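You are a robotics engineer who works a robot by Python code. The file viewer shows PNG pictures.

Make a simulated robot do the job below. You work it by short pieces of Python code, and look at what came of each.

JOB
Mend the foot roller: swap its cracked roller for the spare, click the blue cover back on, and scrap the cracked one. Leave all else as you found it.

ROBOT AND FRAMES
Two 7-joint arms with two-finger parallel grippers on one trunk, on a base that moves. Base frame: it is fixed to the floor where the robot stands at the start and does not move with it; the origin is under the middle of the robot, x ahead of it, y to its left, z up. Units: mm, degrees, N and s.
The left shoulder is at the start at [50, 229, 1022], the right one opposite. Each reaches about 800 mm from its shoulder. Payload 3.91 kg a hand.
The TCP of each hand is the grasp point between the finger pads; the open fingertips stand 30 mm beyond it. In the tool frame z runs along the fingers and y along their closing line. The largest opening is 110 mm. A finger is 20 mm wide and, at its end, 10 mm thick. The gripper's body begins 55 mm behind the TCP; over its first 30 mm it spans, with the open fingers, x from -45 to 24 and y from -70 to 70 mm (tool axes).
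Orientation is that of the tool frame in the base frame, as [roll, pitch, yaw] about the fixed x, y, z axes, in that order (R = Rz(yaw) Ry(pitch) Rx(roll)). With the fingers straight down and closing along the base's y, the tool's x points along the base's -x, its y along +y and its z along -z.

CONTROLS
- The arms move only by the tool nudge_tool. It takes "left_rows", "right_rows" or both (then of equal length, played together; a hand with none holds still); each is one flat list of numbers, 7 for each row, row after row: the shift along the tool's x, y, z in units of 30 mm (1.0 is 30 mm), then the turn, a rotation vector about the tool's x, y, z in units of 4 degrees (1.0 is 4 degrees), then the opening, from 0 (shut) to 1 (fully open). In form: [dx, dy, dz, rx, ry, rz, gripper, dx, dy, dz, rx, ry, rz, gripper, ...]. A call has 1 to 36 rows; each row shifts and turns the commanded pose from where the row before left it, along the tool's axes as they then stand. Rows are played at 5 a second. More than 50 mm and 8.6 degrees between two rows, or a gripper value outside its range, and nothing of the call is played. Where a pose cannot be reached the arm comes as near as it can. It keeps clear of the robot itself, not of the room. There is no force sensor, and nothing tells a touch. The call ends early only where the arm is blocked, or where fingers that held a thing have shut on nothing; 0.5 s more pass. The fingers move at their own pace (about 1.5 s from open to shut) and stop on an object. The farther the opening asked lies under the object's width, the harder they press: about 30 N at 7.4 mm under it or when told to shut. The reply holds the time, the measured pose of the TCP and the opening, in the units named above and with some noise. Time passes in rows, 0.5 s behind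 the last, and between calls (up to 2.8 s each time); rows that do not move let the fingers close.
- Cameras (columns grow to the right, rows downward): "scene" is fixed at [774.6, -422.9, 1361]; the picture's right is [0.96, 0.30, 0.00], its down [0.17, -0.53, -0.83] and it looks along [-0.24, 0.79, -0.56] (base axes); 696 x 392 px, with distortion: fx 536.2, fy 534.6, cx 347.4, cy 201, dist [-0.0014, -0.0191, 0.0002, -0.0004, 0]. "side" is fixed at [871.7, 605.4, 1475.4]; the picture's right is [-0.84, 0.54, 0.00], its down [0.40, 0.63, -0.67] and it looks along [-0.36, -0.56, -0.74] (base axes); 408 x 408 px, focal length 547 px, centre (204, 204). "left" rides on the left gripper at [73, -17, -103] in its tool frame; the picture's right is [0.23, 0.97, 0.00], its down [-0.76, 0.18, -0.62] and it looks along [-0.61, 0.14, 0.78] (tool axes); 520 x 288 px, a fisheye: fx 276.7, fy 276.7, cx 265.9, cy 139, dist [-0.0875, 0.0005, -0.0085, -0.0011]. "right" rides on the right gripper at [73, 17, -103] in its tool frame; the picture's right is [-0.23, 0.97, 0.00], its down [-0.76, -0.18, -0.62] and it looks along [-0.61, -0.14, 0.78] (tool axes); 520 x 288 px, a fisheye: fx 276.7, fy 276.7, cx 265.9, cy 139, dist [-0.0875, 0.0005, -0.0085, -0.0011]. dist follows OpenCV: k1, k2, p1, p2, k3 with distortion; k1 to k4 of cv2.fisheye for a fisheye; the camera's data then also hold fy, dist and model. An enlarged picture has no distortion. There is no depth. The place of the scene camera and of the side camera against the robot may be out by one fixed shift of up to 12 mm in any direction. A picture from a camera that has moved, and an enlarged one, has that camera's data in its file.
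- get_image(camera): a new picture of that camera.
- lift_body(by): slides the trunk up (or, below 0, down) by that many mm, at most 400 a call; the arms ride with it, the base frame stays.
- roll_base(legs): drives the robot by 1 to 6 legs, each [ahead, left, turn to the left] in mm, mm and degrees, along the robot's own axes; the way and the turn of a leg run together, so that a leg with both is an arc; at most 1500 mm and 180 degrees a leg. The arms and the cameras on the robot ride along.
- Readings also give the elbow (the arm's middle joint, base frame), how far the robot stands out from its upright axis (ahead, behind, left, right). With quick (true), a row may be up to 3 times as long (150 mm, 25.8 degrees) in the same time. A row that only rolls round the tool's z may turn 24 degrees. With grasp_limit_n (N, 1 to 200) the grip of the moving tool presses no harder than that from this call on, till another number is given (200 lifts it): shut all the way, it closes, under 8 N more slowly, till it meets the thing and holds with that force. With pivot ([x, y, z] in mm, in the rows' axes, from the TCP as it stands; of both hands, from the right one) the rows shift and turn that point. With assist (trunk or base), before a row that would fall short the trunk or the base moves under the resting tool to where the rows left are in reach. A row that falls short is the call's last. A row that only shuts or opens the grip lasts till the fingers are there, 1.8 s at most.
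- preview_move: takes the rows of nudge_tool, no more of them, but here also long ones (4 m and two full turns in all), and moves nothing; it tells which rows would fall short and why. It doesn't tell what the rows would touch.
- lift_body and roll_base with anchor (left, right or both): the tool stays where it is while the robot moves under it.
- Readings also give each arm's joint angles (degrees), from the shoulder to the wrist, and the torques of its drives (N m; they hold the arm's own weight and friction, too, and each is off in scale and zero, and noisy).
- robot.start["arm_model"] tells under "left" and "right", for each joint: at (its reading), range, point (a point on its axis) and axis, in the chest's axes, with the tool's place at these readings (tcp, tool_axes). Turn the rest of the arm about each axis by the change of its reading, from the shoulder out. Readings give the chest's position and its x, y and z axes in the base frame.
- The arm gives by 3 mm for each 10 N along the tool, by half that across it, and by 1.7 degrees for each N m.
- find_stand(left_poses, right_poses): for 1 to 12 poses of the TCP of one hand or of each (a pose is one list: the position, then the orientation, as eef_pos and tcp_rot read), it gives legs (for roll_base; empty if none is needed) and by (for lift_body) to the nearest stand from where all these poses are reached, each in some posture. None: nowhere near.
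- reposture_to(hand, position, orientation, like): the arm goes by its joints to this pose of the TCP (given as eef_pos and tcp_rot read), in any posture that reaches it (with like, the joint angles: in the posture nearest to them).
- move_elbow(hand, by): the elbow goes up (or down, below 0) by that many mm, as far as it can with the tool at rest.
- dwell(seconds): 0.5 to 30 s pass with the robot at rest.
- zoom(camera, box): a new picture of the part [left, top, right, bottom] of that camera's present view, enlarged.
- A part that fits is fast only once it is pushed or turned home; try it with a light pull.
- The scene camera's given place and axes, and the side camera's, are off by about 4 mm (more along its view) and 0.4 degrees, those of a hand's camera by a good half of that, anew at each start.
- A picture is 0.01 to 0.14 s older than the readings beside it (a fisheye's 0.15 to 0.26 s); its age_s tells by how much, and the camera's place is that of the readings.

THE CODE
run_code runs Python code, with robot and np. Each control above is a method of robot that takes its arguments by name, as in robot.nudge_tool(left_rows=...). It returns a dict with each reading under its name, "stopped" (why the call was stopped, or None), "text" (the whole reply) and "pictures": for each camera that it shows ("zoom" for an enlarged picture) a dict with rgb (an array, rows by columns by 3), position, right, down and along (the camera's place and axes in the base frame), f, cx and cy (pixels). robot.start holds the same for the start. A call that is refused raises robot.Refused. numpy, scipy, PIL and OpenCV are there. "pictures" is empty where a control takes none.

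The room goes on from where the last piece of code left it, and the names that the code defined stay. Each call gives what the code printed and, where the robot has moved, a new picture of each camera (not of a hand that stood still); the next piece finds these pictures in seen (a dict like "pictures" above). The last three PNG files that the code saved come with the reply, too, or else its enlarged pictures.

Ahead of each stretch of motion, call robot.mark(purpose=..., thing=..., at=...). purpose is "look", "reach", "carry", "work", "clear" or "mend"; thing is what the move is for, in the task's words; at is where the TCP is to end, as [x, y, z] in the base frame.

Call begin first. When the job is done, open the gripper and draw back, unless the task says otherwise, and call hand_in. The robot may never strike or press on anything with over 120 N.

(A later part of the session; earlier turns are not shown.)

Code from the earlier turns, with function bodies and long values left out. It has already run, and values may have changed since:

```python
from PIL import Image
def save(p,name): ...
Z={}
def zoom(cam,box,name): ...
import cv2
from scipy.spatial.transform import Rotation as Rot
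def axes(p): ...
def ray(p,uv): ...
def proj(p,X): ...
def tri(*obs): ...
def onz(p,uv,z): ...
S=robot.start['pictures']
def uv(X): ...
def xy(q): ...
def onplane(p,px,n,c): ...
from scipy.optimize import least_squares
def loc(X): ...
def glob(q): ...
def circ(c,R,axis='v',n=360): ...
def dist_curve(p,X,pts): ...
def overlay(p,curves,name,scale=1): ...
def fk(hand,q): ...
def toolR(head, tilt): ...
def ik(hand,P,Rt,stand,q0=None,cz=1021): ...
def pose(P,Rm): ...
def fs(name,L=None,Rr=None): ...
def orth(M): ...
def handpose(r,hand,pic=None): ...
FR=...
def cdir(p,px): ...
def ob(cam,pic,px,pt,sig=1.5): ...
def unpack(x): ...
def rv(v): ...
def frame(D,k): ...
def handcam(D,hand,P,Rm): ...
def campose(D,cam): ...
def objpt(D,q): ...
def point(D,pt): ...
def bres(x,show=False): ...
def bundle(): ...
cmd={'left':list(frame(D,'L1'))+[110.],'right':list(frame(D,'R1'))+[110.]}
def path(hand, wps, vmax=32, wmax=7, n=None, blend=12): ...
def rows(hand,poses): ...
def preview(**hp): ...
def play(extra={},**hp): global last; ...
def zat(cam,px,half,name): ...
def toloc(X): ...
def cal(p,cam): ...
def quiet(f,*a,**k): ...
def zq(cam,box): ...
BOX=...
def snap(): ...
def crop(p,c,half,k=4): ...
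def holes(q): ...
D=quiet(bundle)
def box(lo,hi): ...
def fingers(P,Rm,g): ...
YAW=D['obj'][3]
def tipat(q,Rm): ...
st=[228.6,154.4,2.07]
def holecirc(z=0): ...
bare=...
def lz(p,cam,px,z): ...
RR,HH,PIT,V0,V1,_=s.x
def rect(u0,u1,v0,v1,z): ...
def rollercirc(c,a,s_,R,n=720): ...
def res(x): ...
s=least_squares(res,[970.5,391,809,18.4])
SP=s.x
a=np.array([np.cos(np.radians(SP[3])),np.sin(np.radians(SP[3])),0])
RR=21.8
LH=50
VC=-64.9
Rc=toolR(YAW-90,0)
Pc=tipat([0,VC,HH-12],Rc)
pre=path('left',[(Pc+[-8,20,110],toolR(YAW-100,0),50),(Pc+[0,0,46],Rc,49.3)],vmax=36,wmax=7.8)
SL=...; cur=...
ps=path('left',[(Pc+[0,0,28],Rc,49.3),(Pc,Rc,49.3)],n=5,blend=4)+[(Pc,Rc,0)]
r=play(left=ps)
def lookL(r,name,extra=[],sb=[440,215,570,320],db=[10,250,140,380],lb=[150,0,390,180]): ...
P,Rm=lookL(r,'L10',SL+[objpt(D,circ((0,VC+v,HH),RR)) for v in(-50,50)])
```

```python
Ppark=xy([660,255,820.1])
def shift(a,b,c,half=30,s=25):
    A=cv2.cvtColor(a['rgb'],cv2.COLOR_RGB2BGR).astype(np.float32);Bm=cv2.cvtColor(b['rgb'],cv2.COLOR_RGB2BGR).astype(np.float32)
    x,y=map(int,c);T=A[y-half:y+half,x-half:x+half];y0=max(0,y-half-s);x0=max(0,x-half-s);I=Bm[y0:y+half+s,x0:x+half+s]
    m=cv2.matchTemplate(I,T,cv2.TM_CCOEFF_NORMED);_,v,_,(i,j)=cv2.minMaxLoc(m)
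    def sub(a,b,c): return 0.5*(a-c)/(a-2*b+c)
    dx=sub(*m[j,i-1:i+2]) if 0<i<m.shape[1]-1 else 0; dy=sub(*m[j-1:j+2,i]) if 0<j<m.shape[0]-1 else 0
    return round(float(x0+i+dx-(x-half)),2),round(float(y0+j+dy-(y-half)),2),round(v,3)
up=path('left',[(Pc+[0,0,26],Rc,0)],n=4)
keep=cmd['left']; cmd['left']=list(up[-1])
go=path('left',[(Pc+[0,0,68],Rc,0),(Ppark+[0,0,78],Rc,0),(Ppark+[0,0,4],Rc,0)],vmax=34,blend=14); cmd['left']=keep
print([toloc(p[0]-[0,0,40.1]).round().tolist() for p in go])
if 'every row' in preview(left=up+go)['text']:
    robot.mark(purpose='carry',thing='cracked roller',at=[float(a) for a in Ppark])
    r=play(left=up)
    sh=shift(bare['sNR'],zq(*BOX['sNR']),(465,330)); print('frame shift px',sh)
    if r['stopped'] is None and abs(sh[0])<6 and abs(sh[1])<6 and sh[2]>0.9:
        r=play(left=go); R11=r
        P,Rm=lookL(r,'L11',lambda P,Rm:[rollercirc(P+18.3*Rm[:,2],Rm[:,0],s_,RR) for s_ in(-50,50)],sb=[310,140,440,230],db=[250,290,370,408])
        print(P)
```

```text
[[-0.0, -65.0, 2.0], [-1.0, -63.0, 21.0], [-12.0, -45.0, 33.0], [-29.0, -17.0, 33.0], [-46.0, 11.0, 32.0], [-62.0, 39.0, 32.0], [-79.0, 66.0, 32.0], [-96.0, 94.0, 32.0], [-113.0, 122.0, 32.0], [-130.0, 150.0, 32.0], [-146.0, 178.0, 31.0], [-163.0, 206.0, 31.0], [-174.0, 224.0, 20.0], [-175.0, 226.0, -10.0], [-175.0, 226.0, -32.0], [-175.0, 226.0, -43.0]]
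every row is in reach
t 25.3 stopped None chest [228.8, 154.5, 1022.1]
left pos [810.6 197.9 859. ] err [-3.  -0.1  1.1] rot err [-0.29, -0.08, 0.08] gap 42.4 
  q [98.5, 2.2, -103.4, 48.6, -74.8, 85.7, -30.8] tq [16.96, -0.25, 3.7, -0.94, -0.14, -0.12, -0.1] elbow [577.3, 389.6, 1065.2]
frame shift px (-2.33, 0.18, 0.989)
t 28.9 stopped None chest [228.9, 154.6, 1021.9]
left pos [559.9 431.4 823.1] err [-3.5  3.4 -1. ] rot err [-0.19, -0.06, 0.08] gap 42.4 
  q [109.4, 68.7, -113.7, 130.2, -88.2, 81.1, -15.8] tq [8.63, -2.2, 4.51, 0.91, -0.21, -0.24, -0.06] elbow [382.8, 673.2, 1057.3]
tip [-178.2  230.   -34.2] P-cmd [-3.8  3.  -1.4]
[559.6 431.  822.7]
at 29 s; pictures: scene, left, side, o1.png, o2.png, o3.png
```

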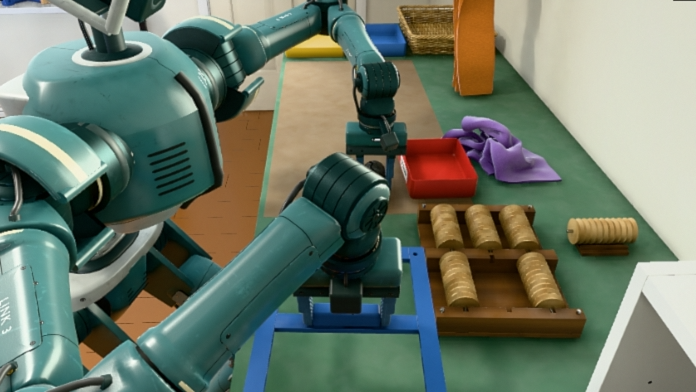

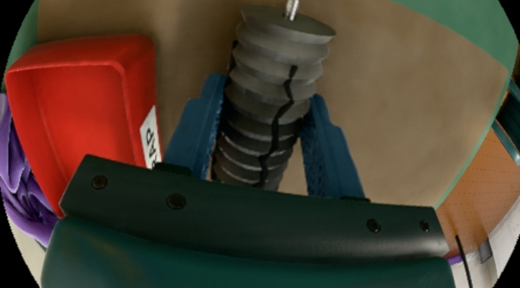

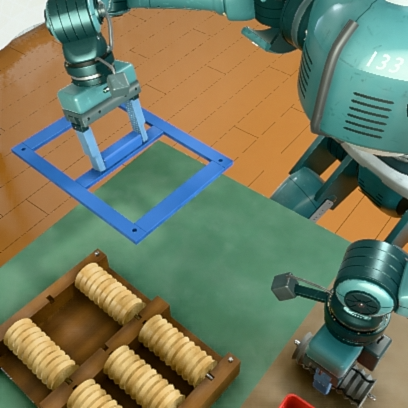

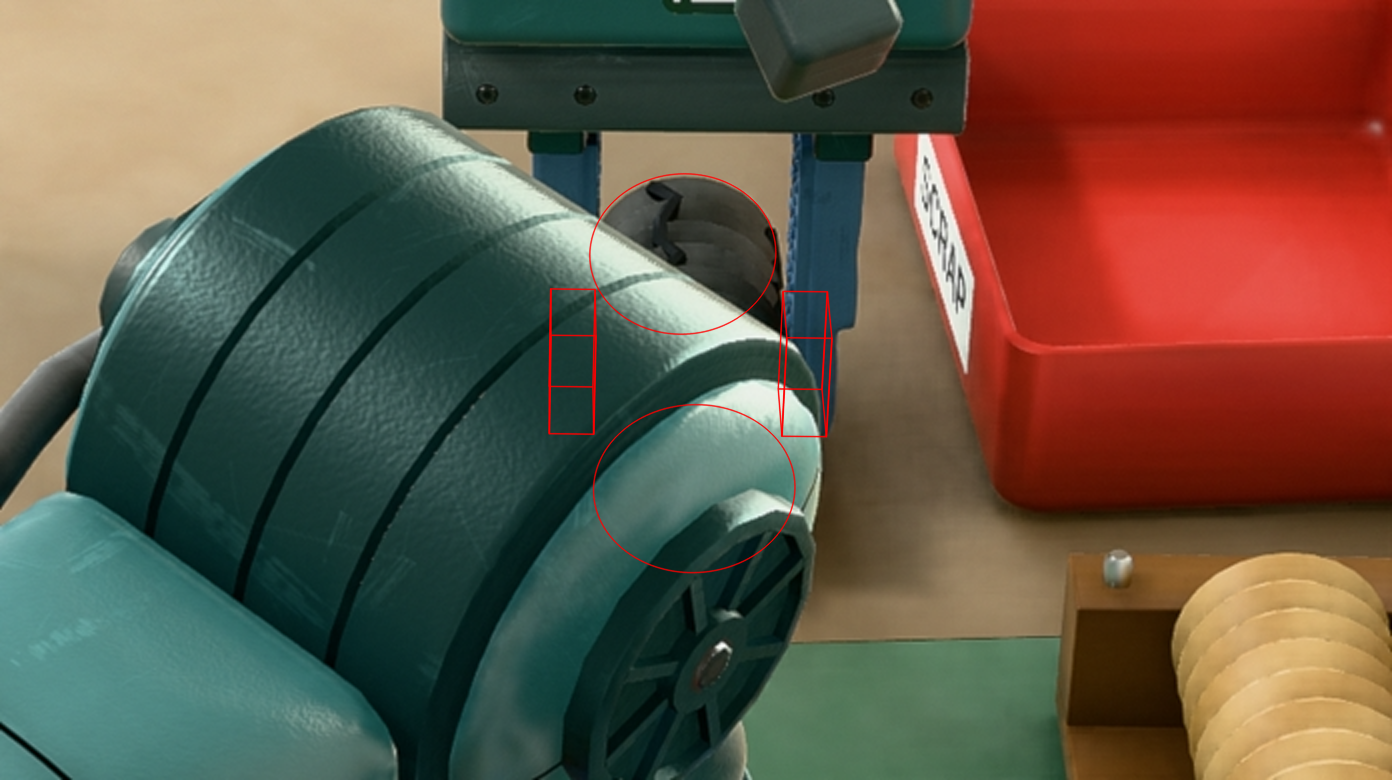

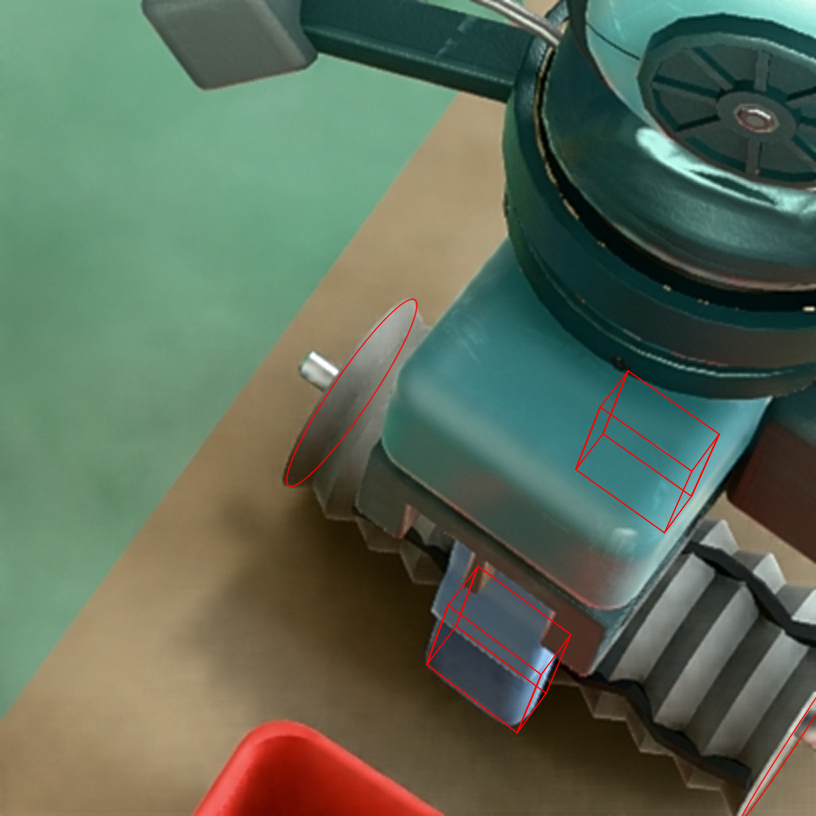

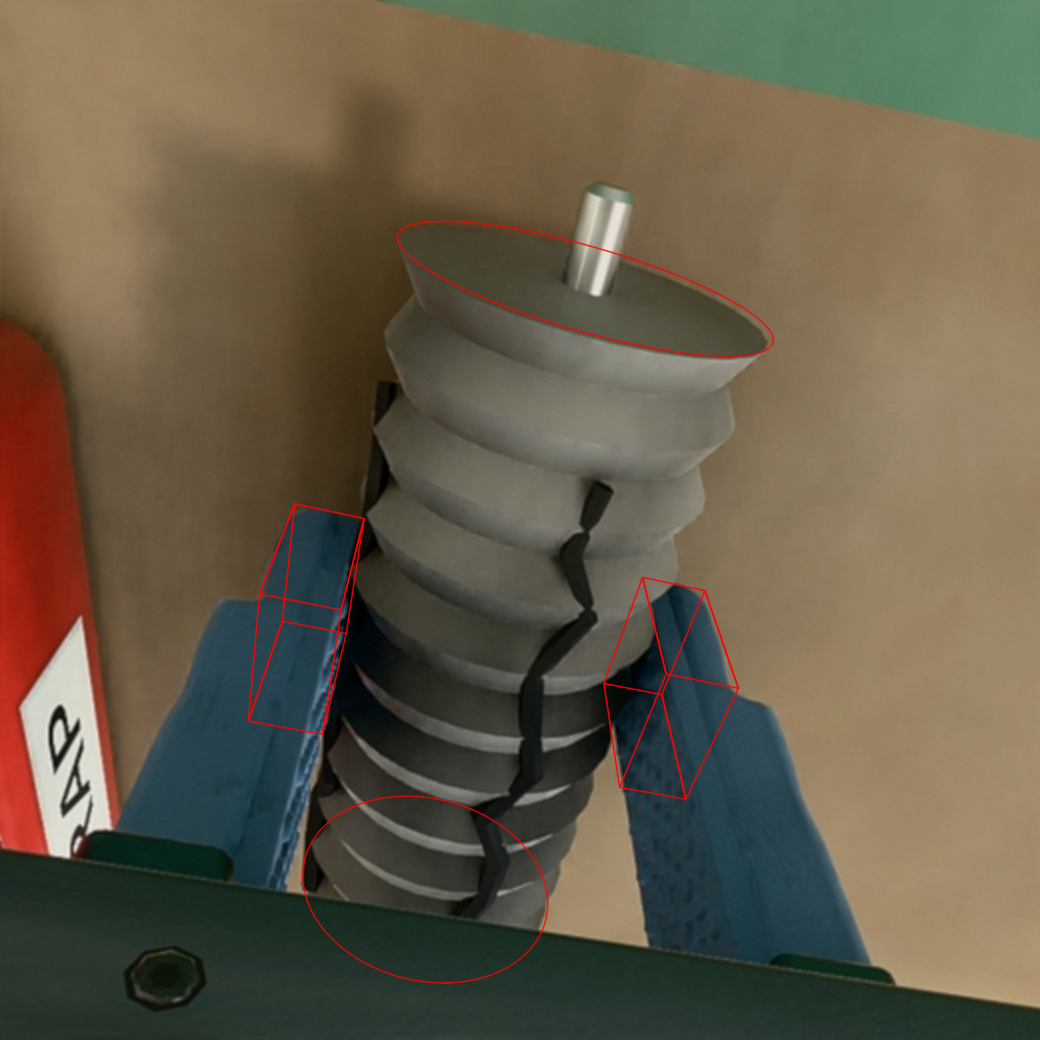

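```python
Pd=cmd['left'][0]+[0,0,-3.2]
r=play(left=path('left',[(Pd,Rc,0)],n=2)+[(Pd,Rc,66)]); R12=r
Z['k1']=zq('left',[150,0,390,180]); Z['k1d']=zq('side',[250,290,370,408])
print(shift(Z['L11_l'],Z['k1'],(300,120),25,40),shift(Z['L11_d'],Z['k1d'],(160,186),15,40))
```

```text
t 29.7 stopped None chest [228.8, 154.5, 1021.9]
left pos [560.5 429.6 821.1] err [-2.9  1.6  0.2] rot err [-0.16, -0.15, 0.08] gap 66.4 
  q [108.9, 68.2, -113.8, 130.1, -88.6, 80.6, -15.4] tq [8.31, -2.34, 4.36, 0.71, -0.18, -0.2, -0.08] elbow [386.9, 673.9, 1057.7]
(-10.22, 0.78, 0.987) (-7.12, 5.8, 0.956)
at 30 s; pictures: scene, left, side, 167_zoom.png, 168_zoom.png
```

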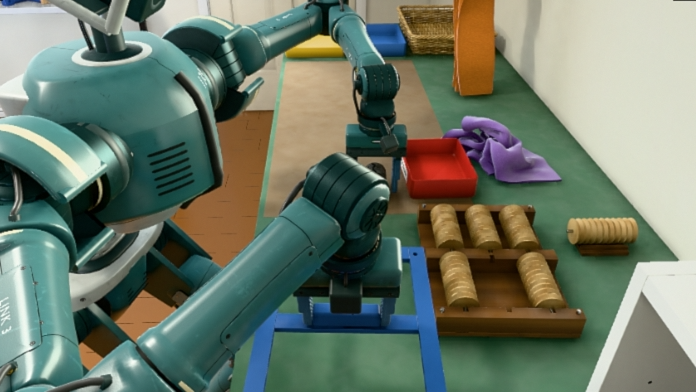

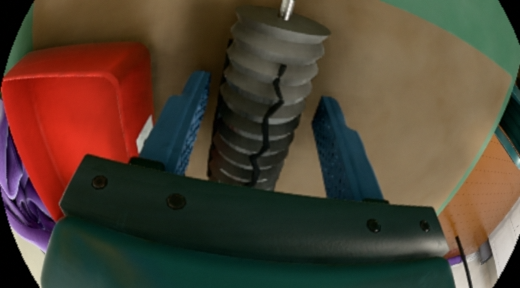

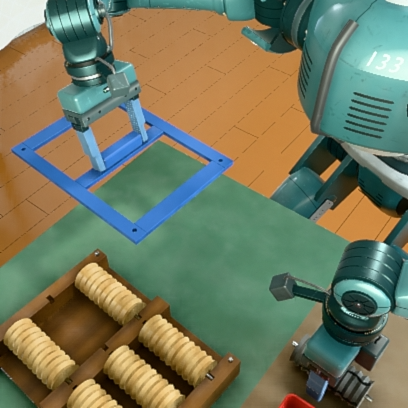

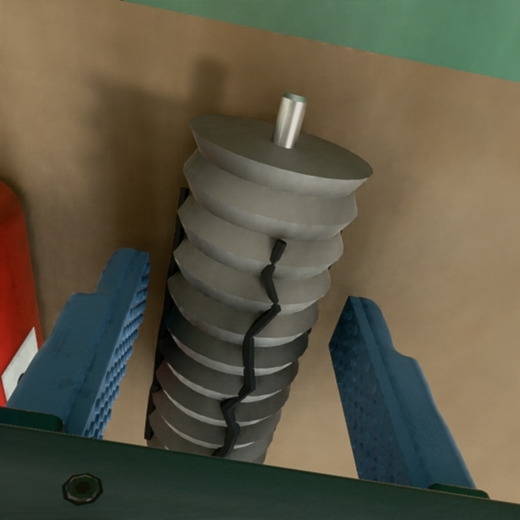

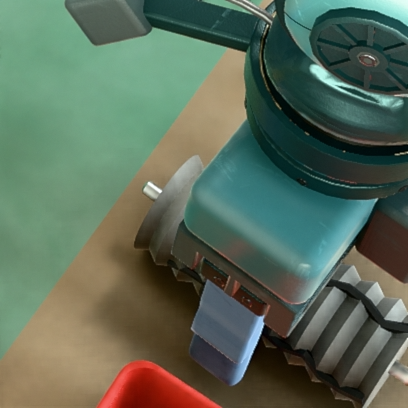

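```python
Z['k2']=zq('left',[150,0,390,180]); Z['k2d']=zq('side',[250,290,370,408])
print(shift(Z['k1'],Z['k2'],(300,120),25,40),shift(Z['k1d'],Z['k2d'],(160,186),15,40))
Image.fromarray(np.hstack([Z[k]['rgb'] for k in('L11_l','k1','k2')])).save('o1.png')
TILT=35
Rs=toolR(SP[3],TILT); DZ=19.5
Ps=SP[:3]-DZ*Rs[:,2]; print(Ps,ik('left',Ps,Rs,st,[90,10,-99,35,-103,62,45]))
Pk=cmd['left'][0]
pre=path('left',[(Pk+[0,0,85],Rc,66),(Ps+[-40,-5,85],toolR(SP[3]-8,TILT-3),66),(Ps+[0,0,45],Rs,66)],vmax=40,wmax=8,blend=14); print(len(pre))
for P,Rm,g in pre: print(uv(P).round(),min(f[:,2].min() for f in fingers(P,Rm,g)).round(1),end='; ')
Ri=toolR(YAW-90,TILT); Pi=objpt(D,[0,VC,HH])-DZ*Ri[:,2]
preview(left=pre+[(Ps,Rs,60),(Ps+[0,0,70],Rs,60),(Pi+[0,0,65],Ri,60),(Pi,Ri,50)]);
```

```text
(0.0, 0.02, 1.0) (0.01, 0.01, 1.0)
[959.8 387.7 825.1] (array([  89.8,   13.6, -101.4,   38.9, -107.7,   57.9,   50.6]), 0.0, 588)
17
[660. 255. 834.] 803.9; [660. 255. 860.] 830.0; [662. 254. 896.] 866.2; [684. 245. 906.] 874.6; [713. 232. 907.] 873.5; [742. 220. 907.] 872.6; [771. 207. 907.] 872.0; [800. 195. 908.] 871.8; [829. 182. 908.] 872.0; [858. 170. 908.] 872.5; [887. 157. 909.] 873.4; [916. 145. 909.] 874.7; [945. 132. 910.] 876.3; [974. 120. 910.] 877.9; [1002.  111.  897.] 866.5; [1021.  108.  879.] 848.8; [1030.  106.  870.] 839.8; every row is in reach
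at 30 s; pictures: scene, side, o1.png
```

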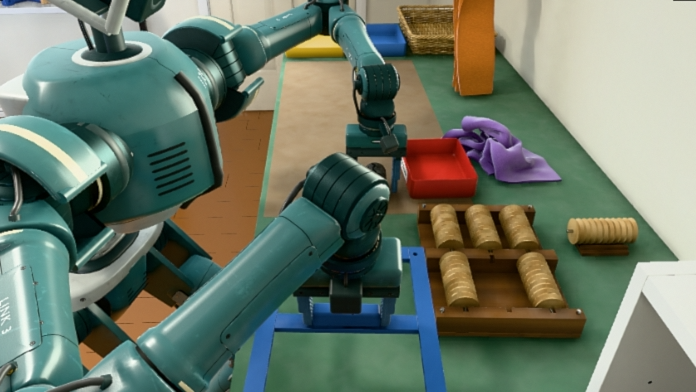

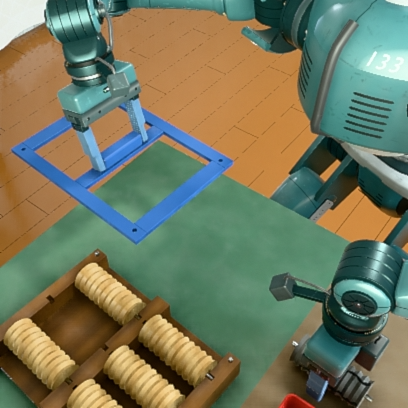

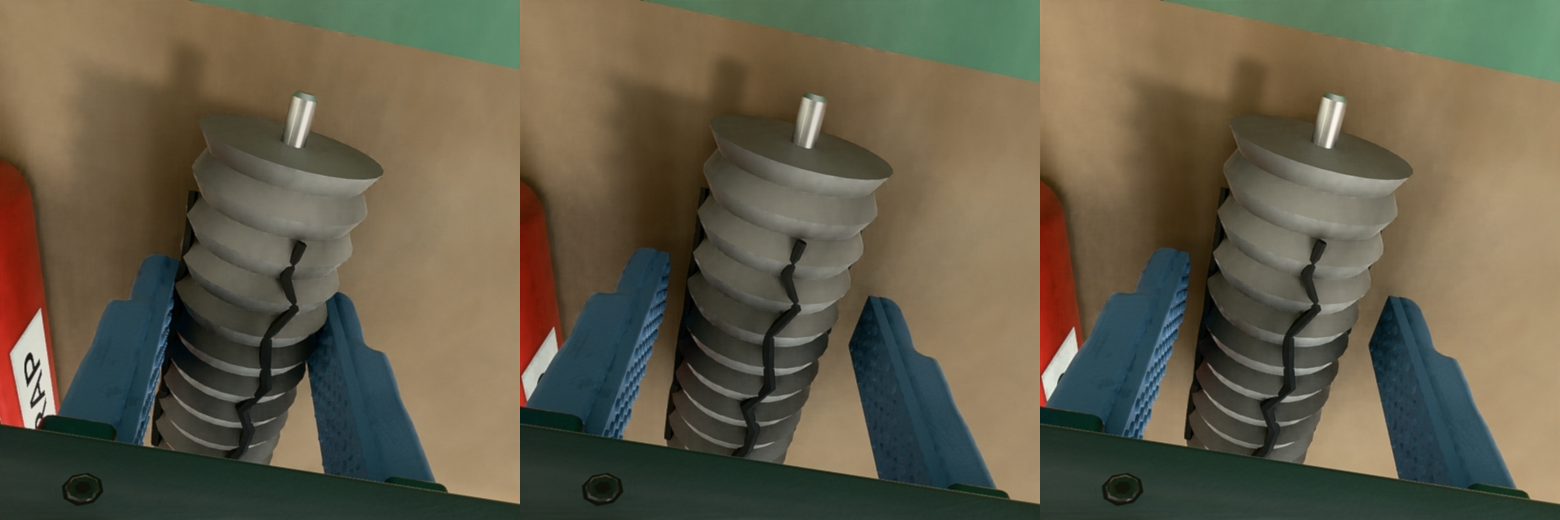

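```python
r=robot.dwell(seconds=0.5); print(r['t'],r['left_eef_pos'])
Z['k3']=zq('left',[150,0,390,180]); Z['k3d']=zq('side',[250,290,370,408])
print(shift(Z['k1'],Z['k3'],(290,120),25,40),shift(Z['k1d'],Z['k3d'],(153,191),15,40))
Image.fromarray(np.hstack([Z[k]['rgb'] for k in('k1','k3')])).save('o1.png')
```

```text
30.2 [560.4, 429.6, 821.1]
(0.14, -0.22, 0.997) (-0.0, 0.01, 1.0)
at 30 s; pictures: scene, side, o1.png
```

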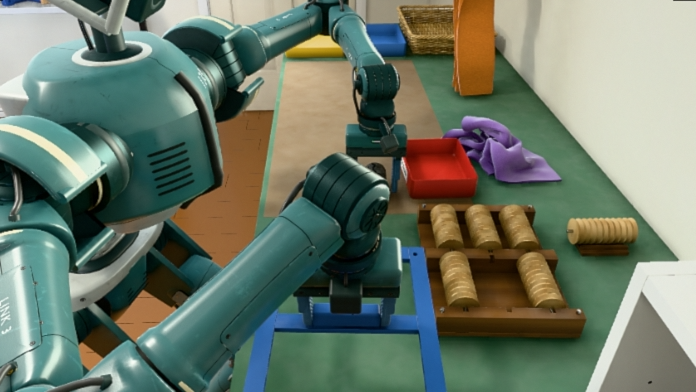

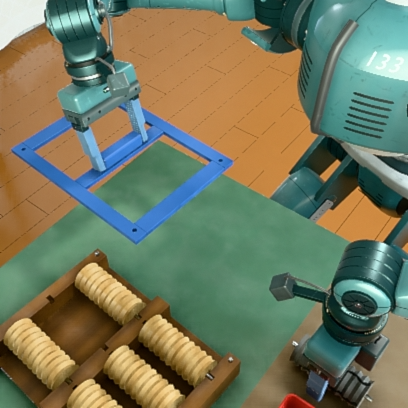

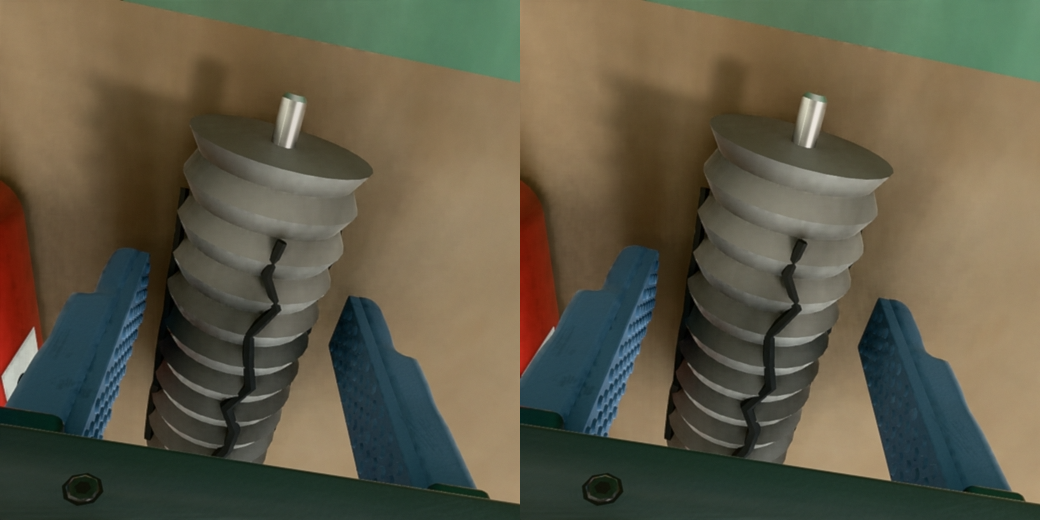

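```python
robot.mark(purpose='reach',thing='spare roller',at=[float(a) for a in Ps])
r=play(left=pre); R13=r
aS=np.array([np.cos(np.radians(SP[3])),np.sin(np.radians(SP[3])),0]); nS=np.array([-aS[1],aS[0],0])
P,Rm=lookL(r,'L13',[rollercirc(SP[:3],aS,s_,RR) for s_ in(-50,0,50)],sb=[540,180,660,270],db=[250,290,380,408],lb=[150,0,390,190])
cz=cal(Z['z2'],'scene'); b=onz(cz,(233,297),780); w=(b-SP[:3])@nS; print('stand half width',w)
print('base top',onplane(cz,(237,281),nS,b@nS)[2])
for d in (3,5,7): print('rail',w+d,onplane(cz,(235,267),nS,b@nS+d)[2],onplane(cz,(234,254),nS,b@nS+d)[2])
```

```text
t 34.0 stopped None chest [228.3, 154.3, 1022.6]
left pos [956.8 391.3 868. ] err [-3.   3.6 -2.1] rot err [-0.31, -0.11, 0.06] gap 66.4 
  q [96.7, 14.8, -108.8, 41.9, -99.2, 58.6, 50.7] tq [17.91, -0.06, 2.86, -0.64, -0.66, -0.64, -0.07] elbow [571.0, 458.8, 1052.6]
tip [209.3  81.   16.6] P-cmd [-2.7  3.8 -2. ]
stand half width -31.555726223821004
base top 787.1695401926435
rail -28.555726223821004 790.9336195253993 796.7138966511109
rail -26.555726223821004 789.2761895206141 795.0733246980229
rail -24.555726223821004 787.6187595158289 793.432752744935
at 34 s; pictures: scene, left, side, o1.png, o2.png, o3.png
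```

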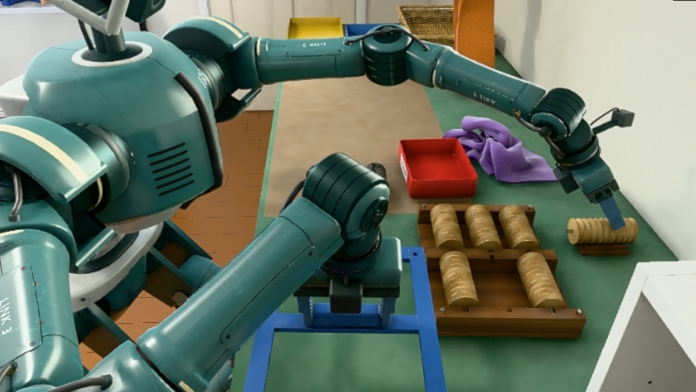

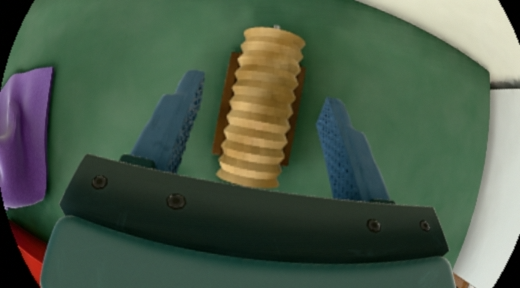

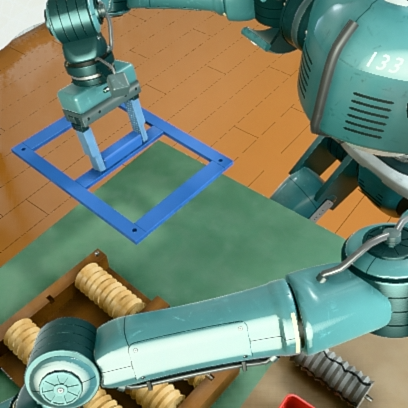

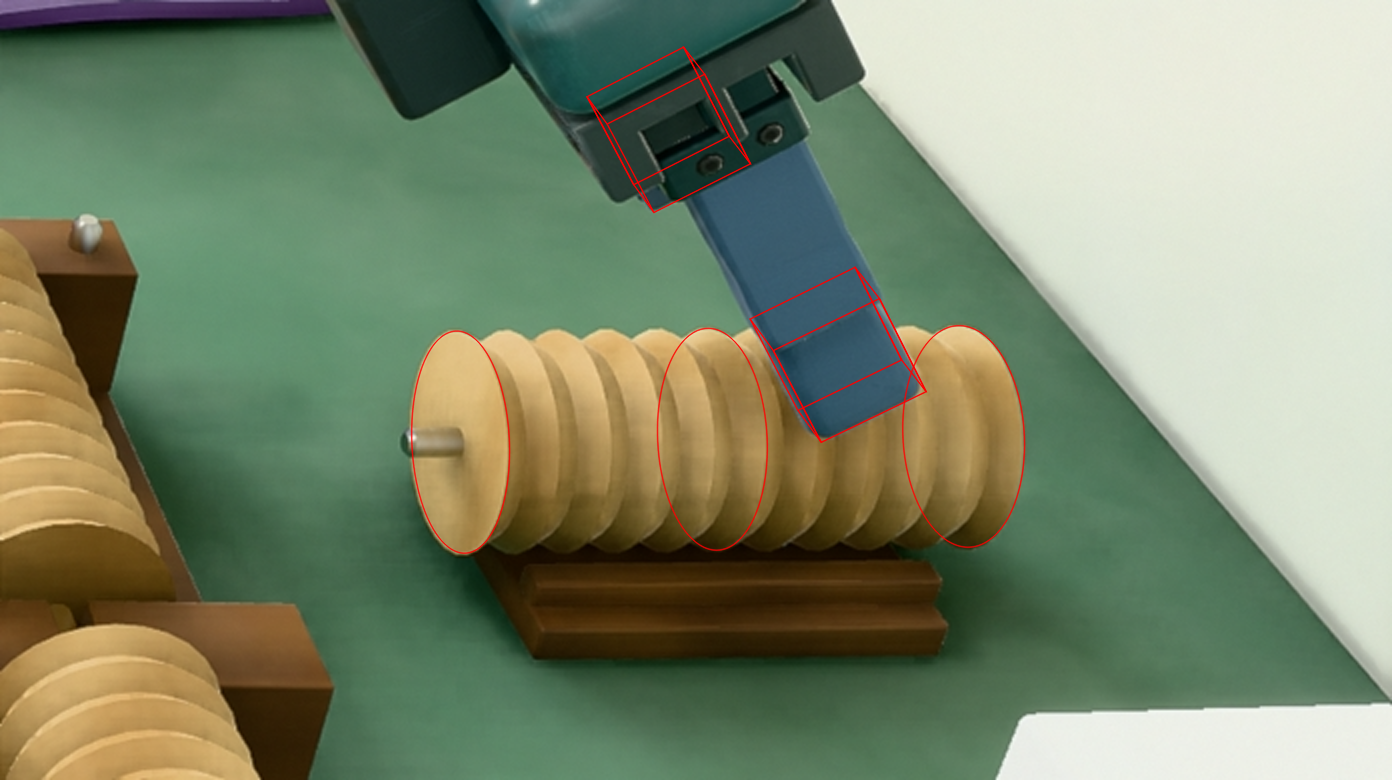

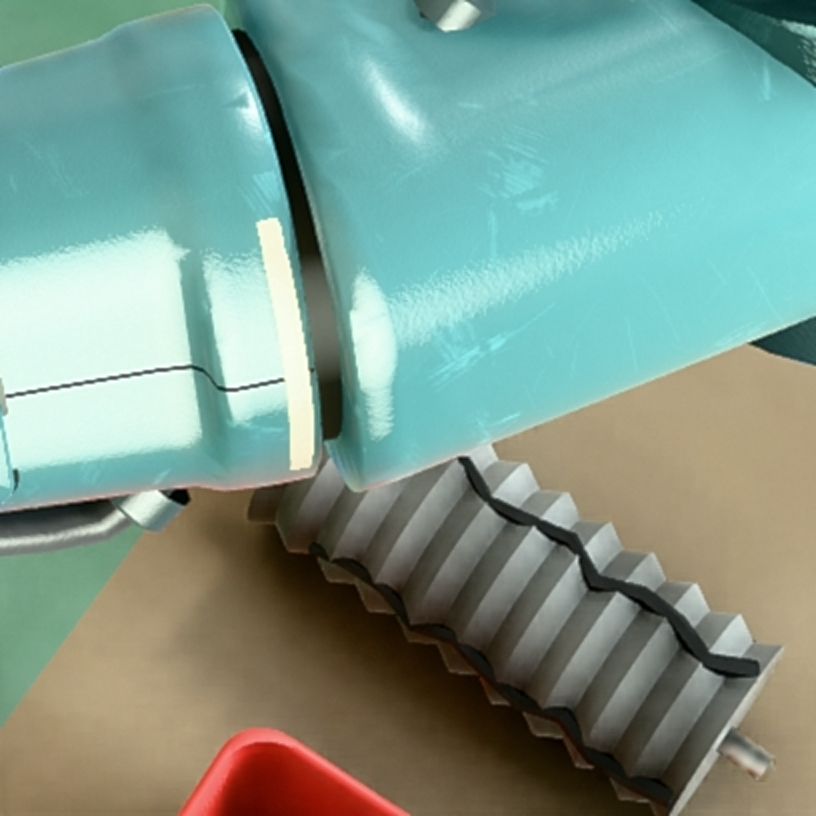

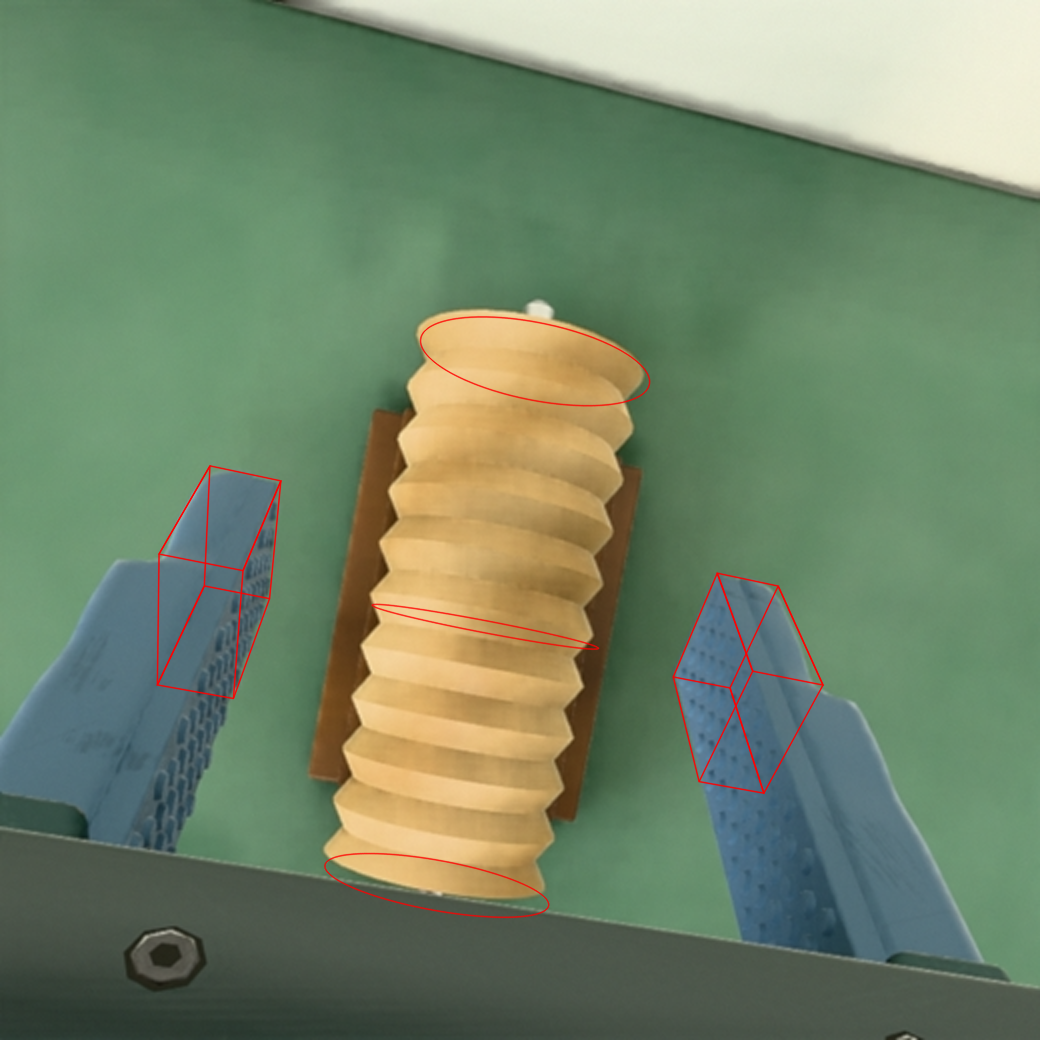

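```python
def res(x):
    c=x[:3];a=[np.cos(np.radians(x[3])),np.sin(np.radians(x[3])),0];r=[]
    n=rollercirc(c,a,-x[4],x[5],3000);f=rollercirc(c,a,x[4],x[5],3000)
    r+=dist_curve(cal(Z['z2'],'scene'),n,[(188,113),(194,239),(164,165),(217,185)])
    r+=dist_curve(cal(Z['z2'],'scene'),f,[(508,180),(470,110),(480,235)])
    r+=dist_curve(cal(Z['a_lFR'],'L1'),n,[(121,305),(298,262),(245,229),(180,346)])
    r+=dist_curve(cal(Z['a_rsp'],'R1'),n,[(94,182),(243,187),(168,144),(170,226)])
    q=cal(Z['L13_l'],'L13'); q['position']=q['position']+x[6:9]
    r+=[3*a for a in dist_curve(q,f,np.array([(417,333),(645,374),(490,309),(590,330)])/2)]
    r+=[3*a for a in dist_curve(q,n,np.array([(324,851),(546,888),(420,888),(500,899)])/2)]
    return r+list(x[6:9]*1.5)
s=least_squares(res,[*SP+[2,1,0,0],49.5,21.8,0,0,0]);print('spare',s.x,np.array(res(s.x)))
Z['m']=zq('left',[150,0,390,190]); print(Z['m']['age_s'],shift(Z['L13_l'],Z['m'],(268,165)))
```

```text
spare [970.5 391.3 808.9  18.6  49.6  22.   -1.8  -1.2   2. ] [ 0.1  0.4  0.6  2.9  1.   0.2  0.4  0.2  1.6  1.6  4.2  0.2  0.6  2.4
  0.3  0.   0.5  0.2  0.2  0.7  0.4  1.3  0.7 -2.7 -1.8  2.9]
0.183 (-0.0, -0.0, 1.0)
at 34 s; pictures: 183_zoom.png
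```

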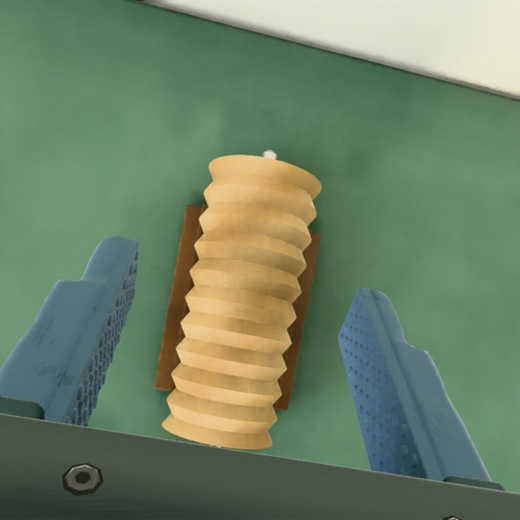

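```python
cmd['left'][0]=P.copy(); cmd['left'][1]=Rm.copy()
DZ=20.3; Ps=SP[:3]-DZ*Rs[:,2]
r=play(left=path('left',[(Ps,Rs,54)],n=5)+[(Ps,Rs,0)]); R14=r
P,Rm=lookL(r,'L14',[rollercirc(SP[:3],aS,s_,22) for s_ in(-49.7,49.7)],sb=[540,180,660,270],db=[0,290,130,408],lb=[150,0,390,190])
```

```text
t 36.4 stopped None chest [228.3, 154.3, 1022.6]
left pos [958.1 386.1 827.9] err [-1.3 -1.4  2.2] rot err [0.11, -0.07, -0.05] gap 42.4 
  q [92.6, 12.7, -109.7, 39.2, -100.8, 55.4, 51.8] tq [17.61, -0.71, 2.57, -0.86, -0.54, -0.53, -0.07] elbow [574.5, 445.1, 1030.1]
tip [208.8  74.7 -23.6] P-cmd [-1.  -2.4  2.1]
at 36 s; pictures: scene, left, side, o1.png, o2.png, o3.png
```

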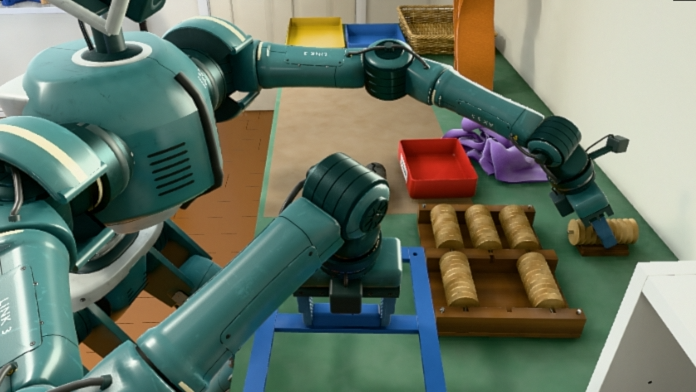

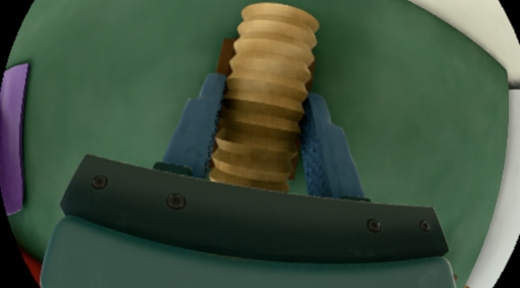

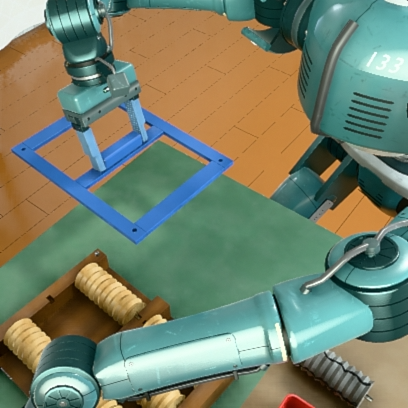

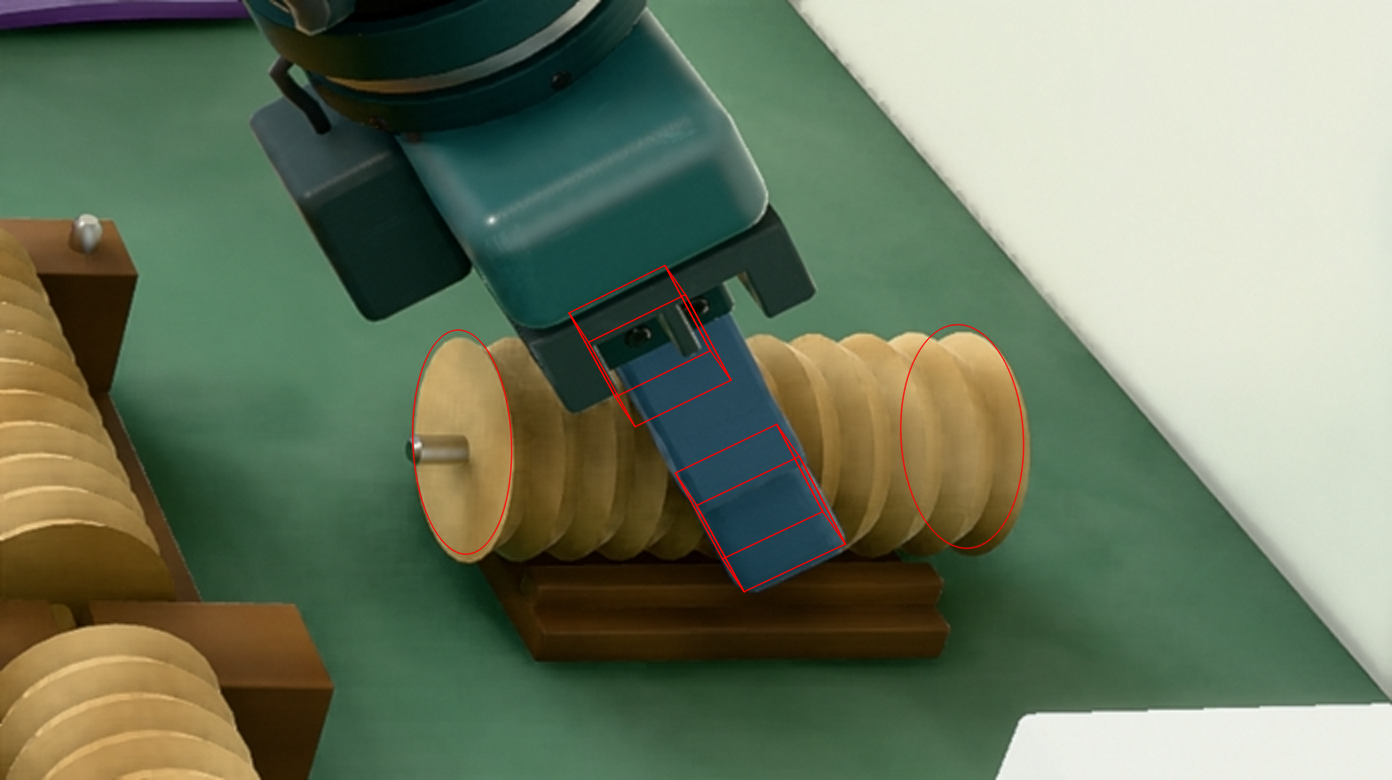

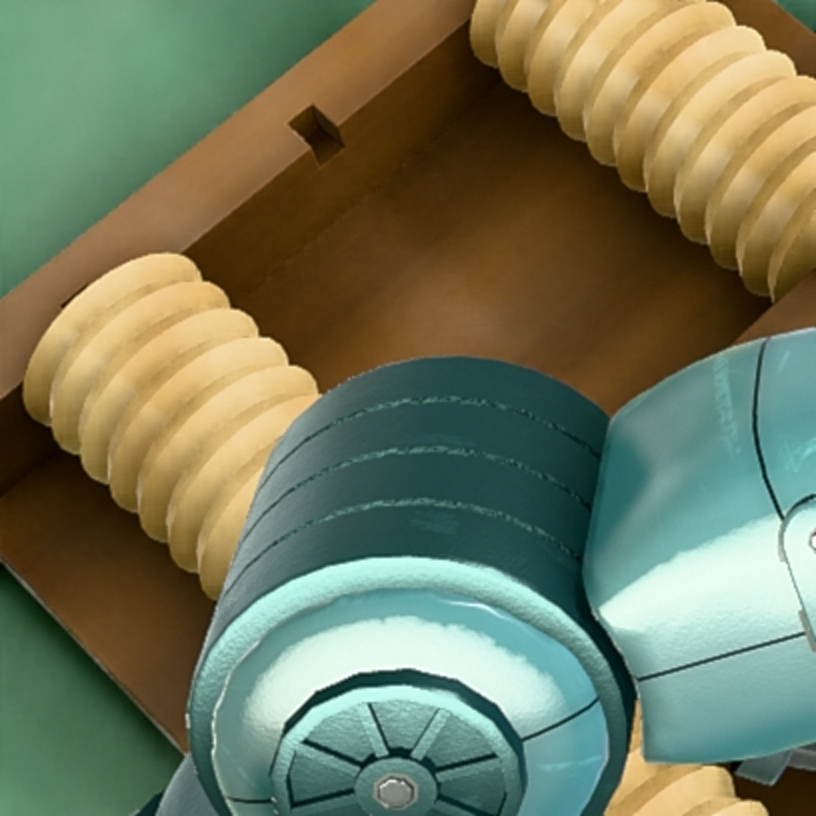

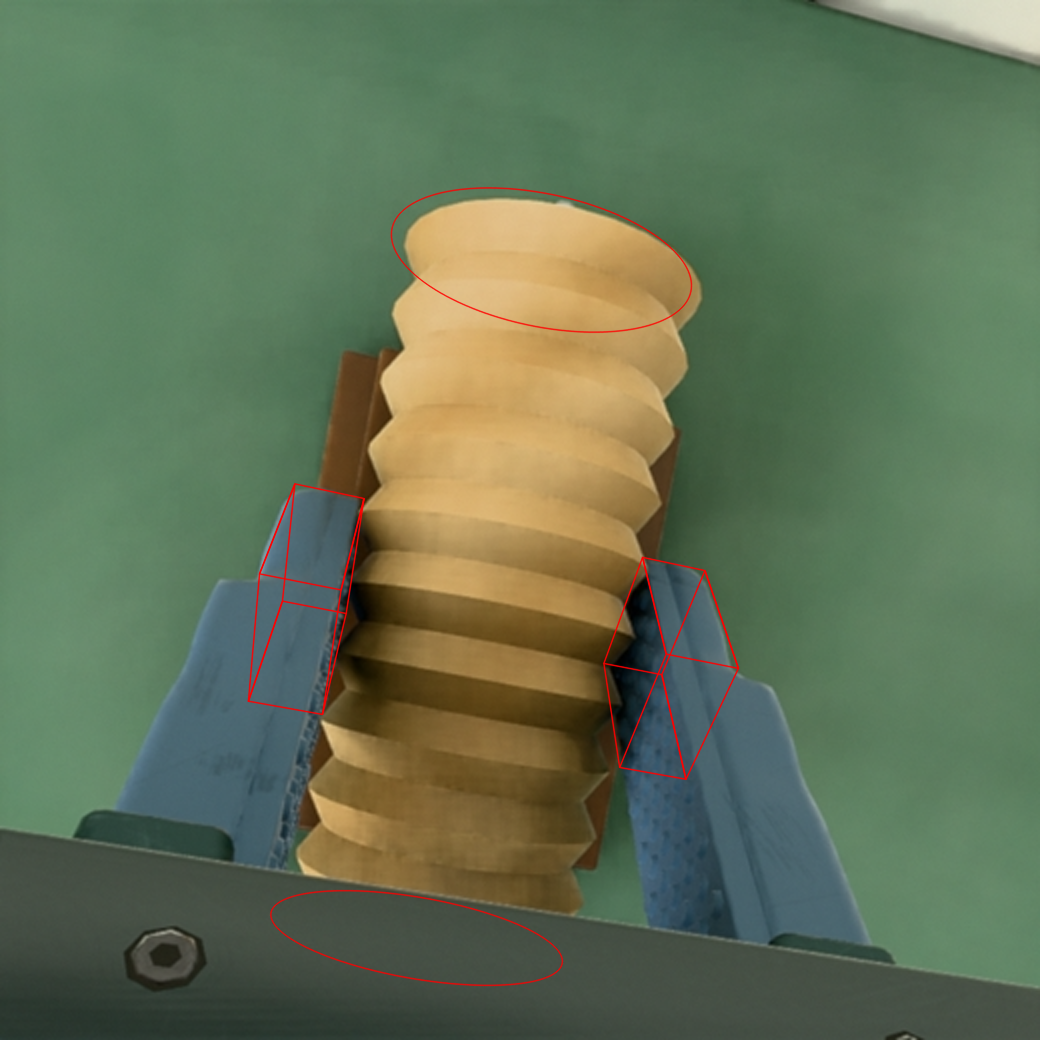

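```python
RR=22;LH=49.7
def toolcam(p,hand='left'):
    q=dict(p);o,A=handcam(D,hand,np.zeros(3),np.eye(3));q['position']=o;q['right'],q['down'],q['along']=A;return q
def inax(x): 
    t,y=np.radians(x[3:5]); return np.array([np.cos(t)*np.cos(y),np.sin(y),np.sin(t)*np.cos(y)])
P14,Rm14=frame(D,'L14')
def res(x):
    c=x[:3];a=inax(x);q=toolcam(Z['L14_l']);r=[]
    r+=dist_curve(q,rollercirc(c,a,LH,RR,3000),np.array([(405,246),(702,292),(505,198),(640,228)])/2)
    for k,pts in enumerate([[(392,312),(688,360)],[(380,381),(675,434)],[(368,450),(662,502)],None,None,None,[(321,720)],[(309,790),(596,836)],[(296,856)]]):
        if pts: r+=dist_curve(q,rollercirc(c,a,LH-(k+1)*LH/5,RR,3000),np.array(pts)/2)
    cs=cal(Z['L14_s'],'scene');cw=P14+x[5:8]+Rm14@c;aw=Rm14@a
    r+=dist_curve(cs,rollercirc(cw,aw,-LH,RR,3000),np.array([(458,337),(470,563),(415,420),(513,460)])/2)
    r+=dist_curve(cs,rollercirc(cw,aw,LH,RR,3000),np.array([(965,332),(1030,455),(975,556)])/2)
    return r+list(x[5:8])
s=least_squares(res,[0,0,23,35,0,0,0,0]);print(s.x,np.array(res(s.x))); IH=s.x[:5].copy()
# slots now
ds=cal(Z['L14_d'],'side'); print([toloc(onz(ds,np.array(p)/2,D['obj'][2]-8)) for p in[(288,124),(312,103),(346,143),(320,166)]])
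def aim(c,head=YAW-90):
    R0=toolR(head,TILT); a=R0@inax(IH); t=np.array([np.cos(np.radians(head)),np.sin(np.radians(head)),0])
    R1=Rot.from_rotvec(np.cross(a,t)).as_matrix()@R0; return np.array(c)-R1@IH[:3],R1
Pi,Ri=aim(objpt(D,[-0.4,VC,HH])); print(Pi)
Pk=cmd['left'][0]
go=path('left',[(Pk+[0,0,72],Rs,0),(Pi+[0,0,66],Ri,0),(Pi+[0,0,34],Ri,0)],vmax=32,wmax=7.5,blend=10); go+= [go[-1]]
print([toloc(p[0]+p[1]@IH[:3]-[0,0,22]).round().tolist() for p in go])
if 'every row' in preview(left=go)['text'] and abs(IH[3]-35)<3:
    robot.mark(purpose='carry',thing='spare roller',at=[float(a) for a in Pi])
    r=play(left=go); R15=r
    def held(P,Rm): 
        c=P+Rm@IH[:3];a=Rm@inax(IH); print('pins',toloc(c+a*(LH+10)),toloc(c-a*(LH+10)))
        return [rollercirc(c,a,s_,RR) for s_ in(-LH,LH)]+[rollercirc(c,a,s_,2.5) for s_ in(-LH-10,LH+10)]+SL
    P,Rm=lookL(r,'L15',held,sb=[440,215,570,325],lb=[150,0,390,190])
```

```text
[-0.6  0.  23.1 34.9  0.1  0.6 -0.4  0.3] [ 0.2  0.4  0.2  0.4  0.1  0.4  0.2  0.2  0.2  0.1  0.2  0.4  0.   0.2
  0.4  0.5  0.7  0.2  0.   1.   0.   0.6 -0.4  0.3]
[array([   2.4, -125.9,   -8. ]), array([  -4.5, -126.2,   -8. ]), array([  -3. , -112.3,   -8. ]), array([   4.5, -112. ,   -8. ])]
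[809.6 210.1 833.3]
[[206.0, 77.0, -32.0], [206.0, 77.0, -11.0], [205.0, 76.0, 19.0], [195.0, 68.0, 30.0], [180.0, 57.0, 30.0], [164.0, 45.0, 30.0], [148.0, 33.0, 30.0], [132.0, 22.0, 30.0], [116.0, 10.0, 30.0], [100.0, -1.0, 30.0], [83.0, -12.0, 30.0], [66.0, -23.0, 31.0], [50.0, -34.0, 31.0], [33.0, -45.0, 31.0], [16.0, -55.0, 31.0], [2.0, -64.0, 27.0], [-0.0, -65.0, 9.0], [-0.0, -65.0, -1.0], [-0.0, -65.0, -1.0]]
every row is in reach
t 40.4 stopped None chest [227.9, 153.5, 1024.8]
left pos [809.3 204.3 871.3] err [-0.3 -5.8  4. ] rot err [0.25, 0.08, 0.04] gap 42.4 
  q [90.2, 25.0, -89.6, 72.7, -72.2, 60.4, -32.6] tq [16.15, -0.59, 5.84, 0.92, 0.07, -0.82, -0.02] elbow [554.5, 508.3, 1027.3]
tip [ -2.2 -75.3  19.4] P-cmd [-0.1 -6.3  3.7]
pins [  -2.2 -130.6   24.3] [ -2.3 -11.2  25. ]
at 40 s; pictures: scene, left, side, o1.png, o2.png, o3.png
```

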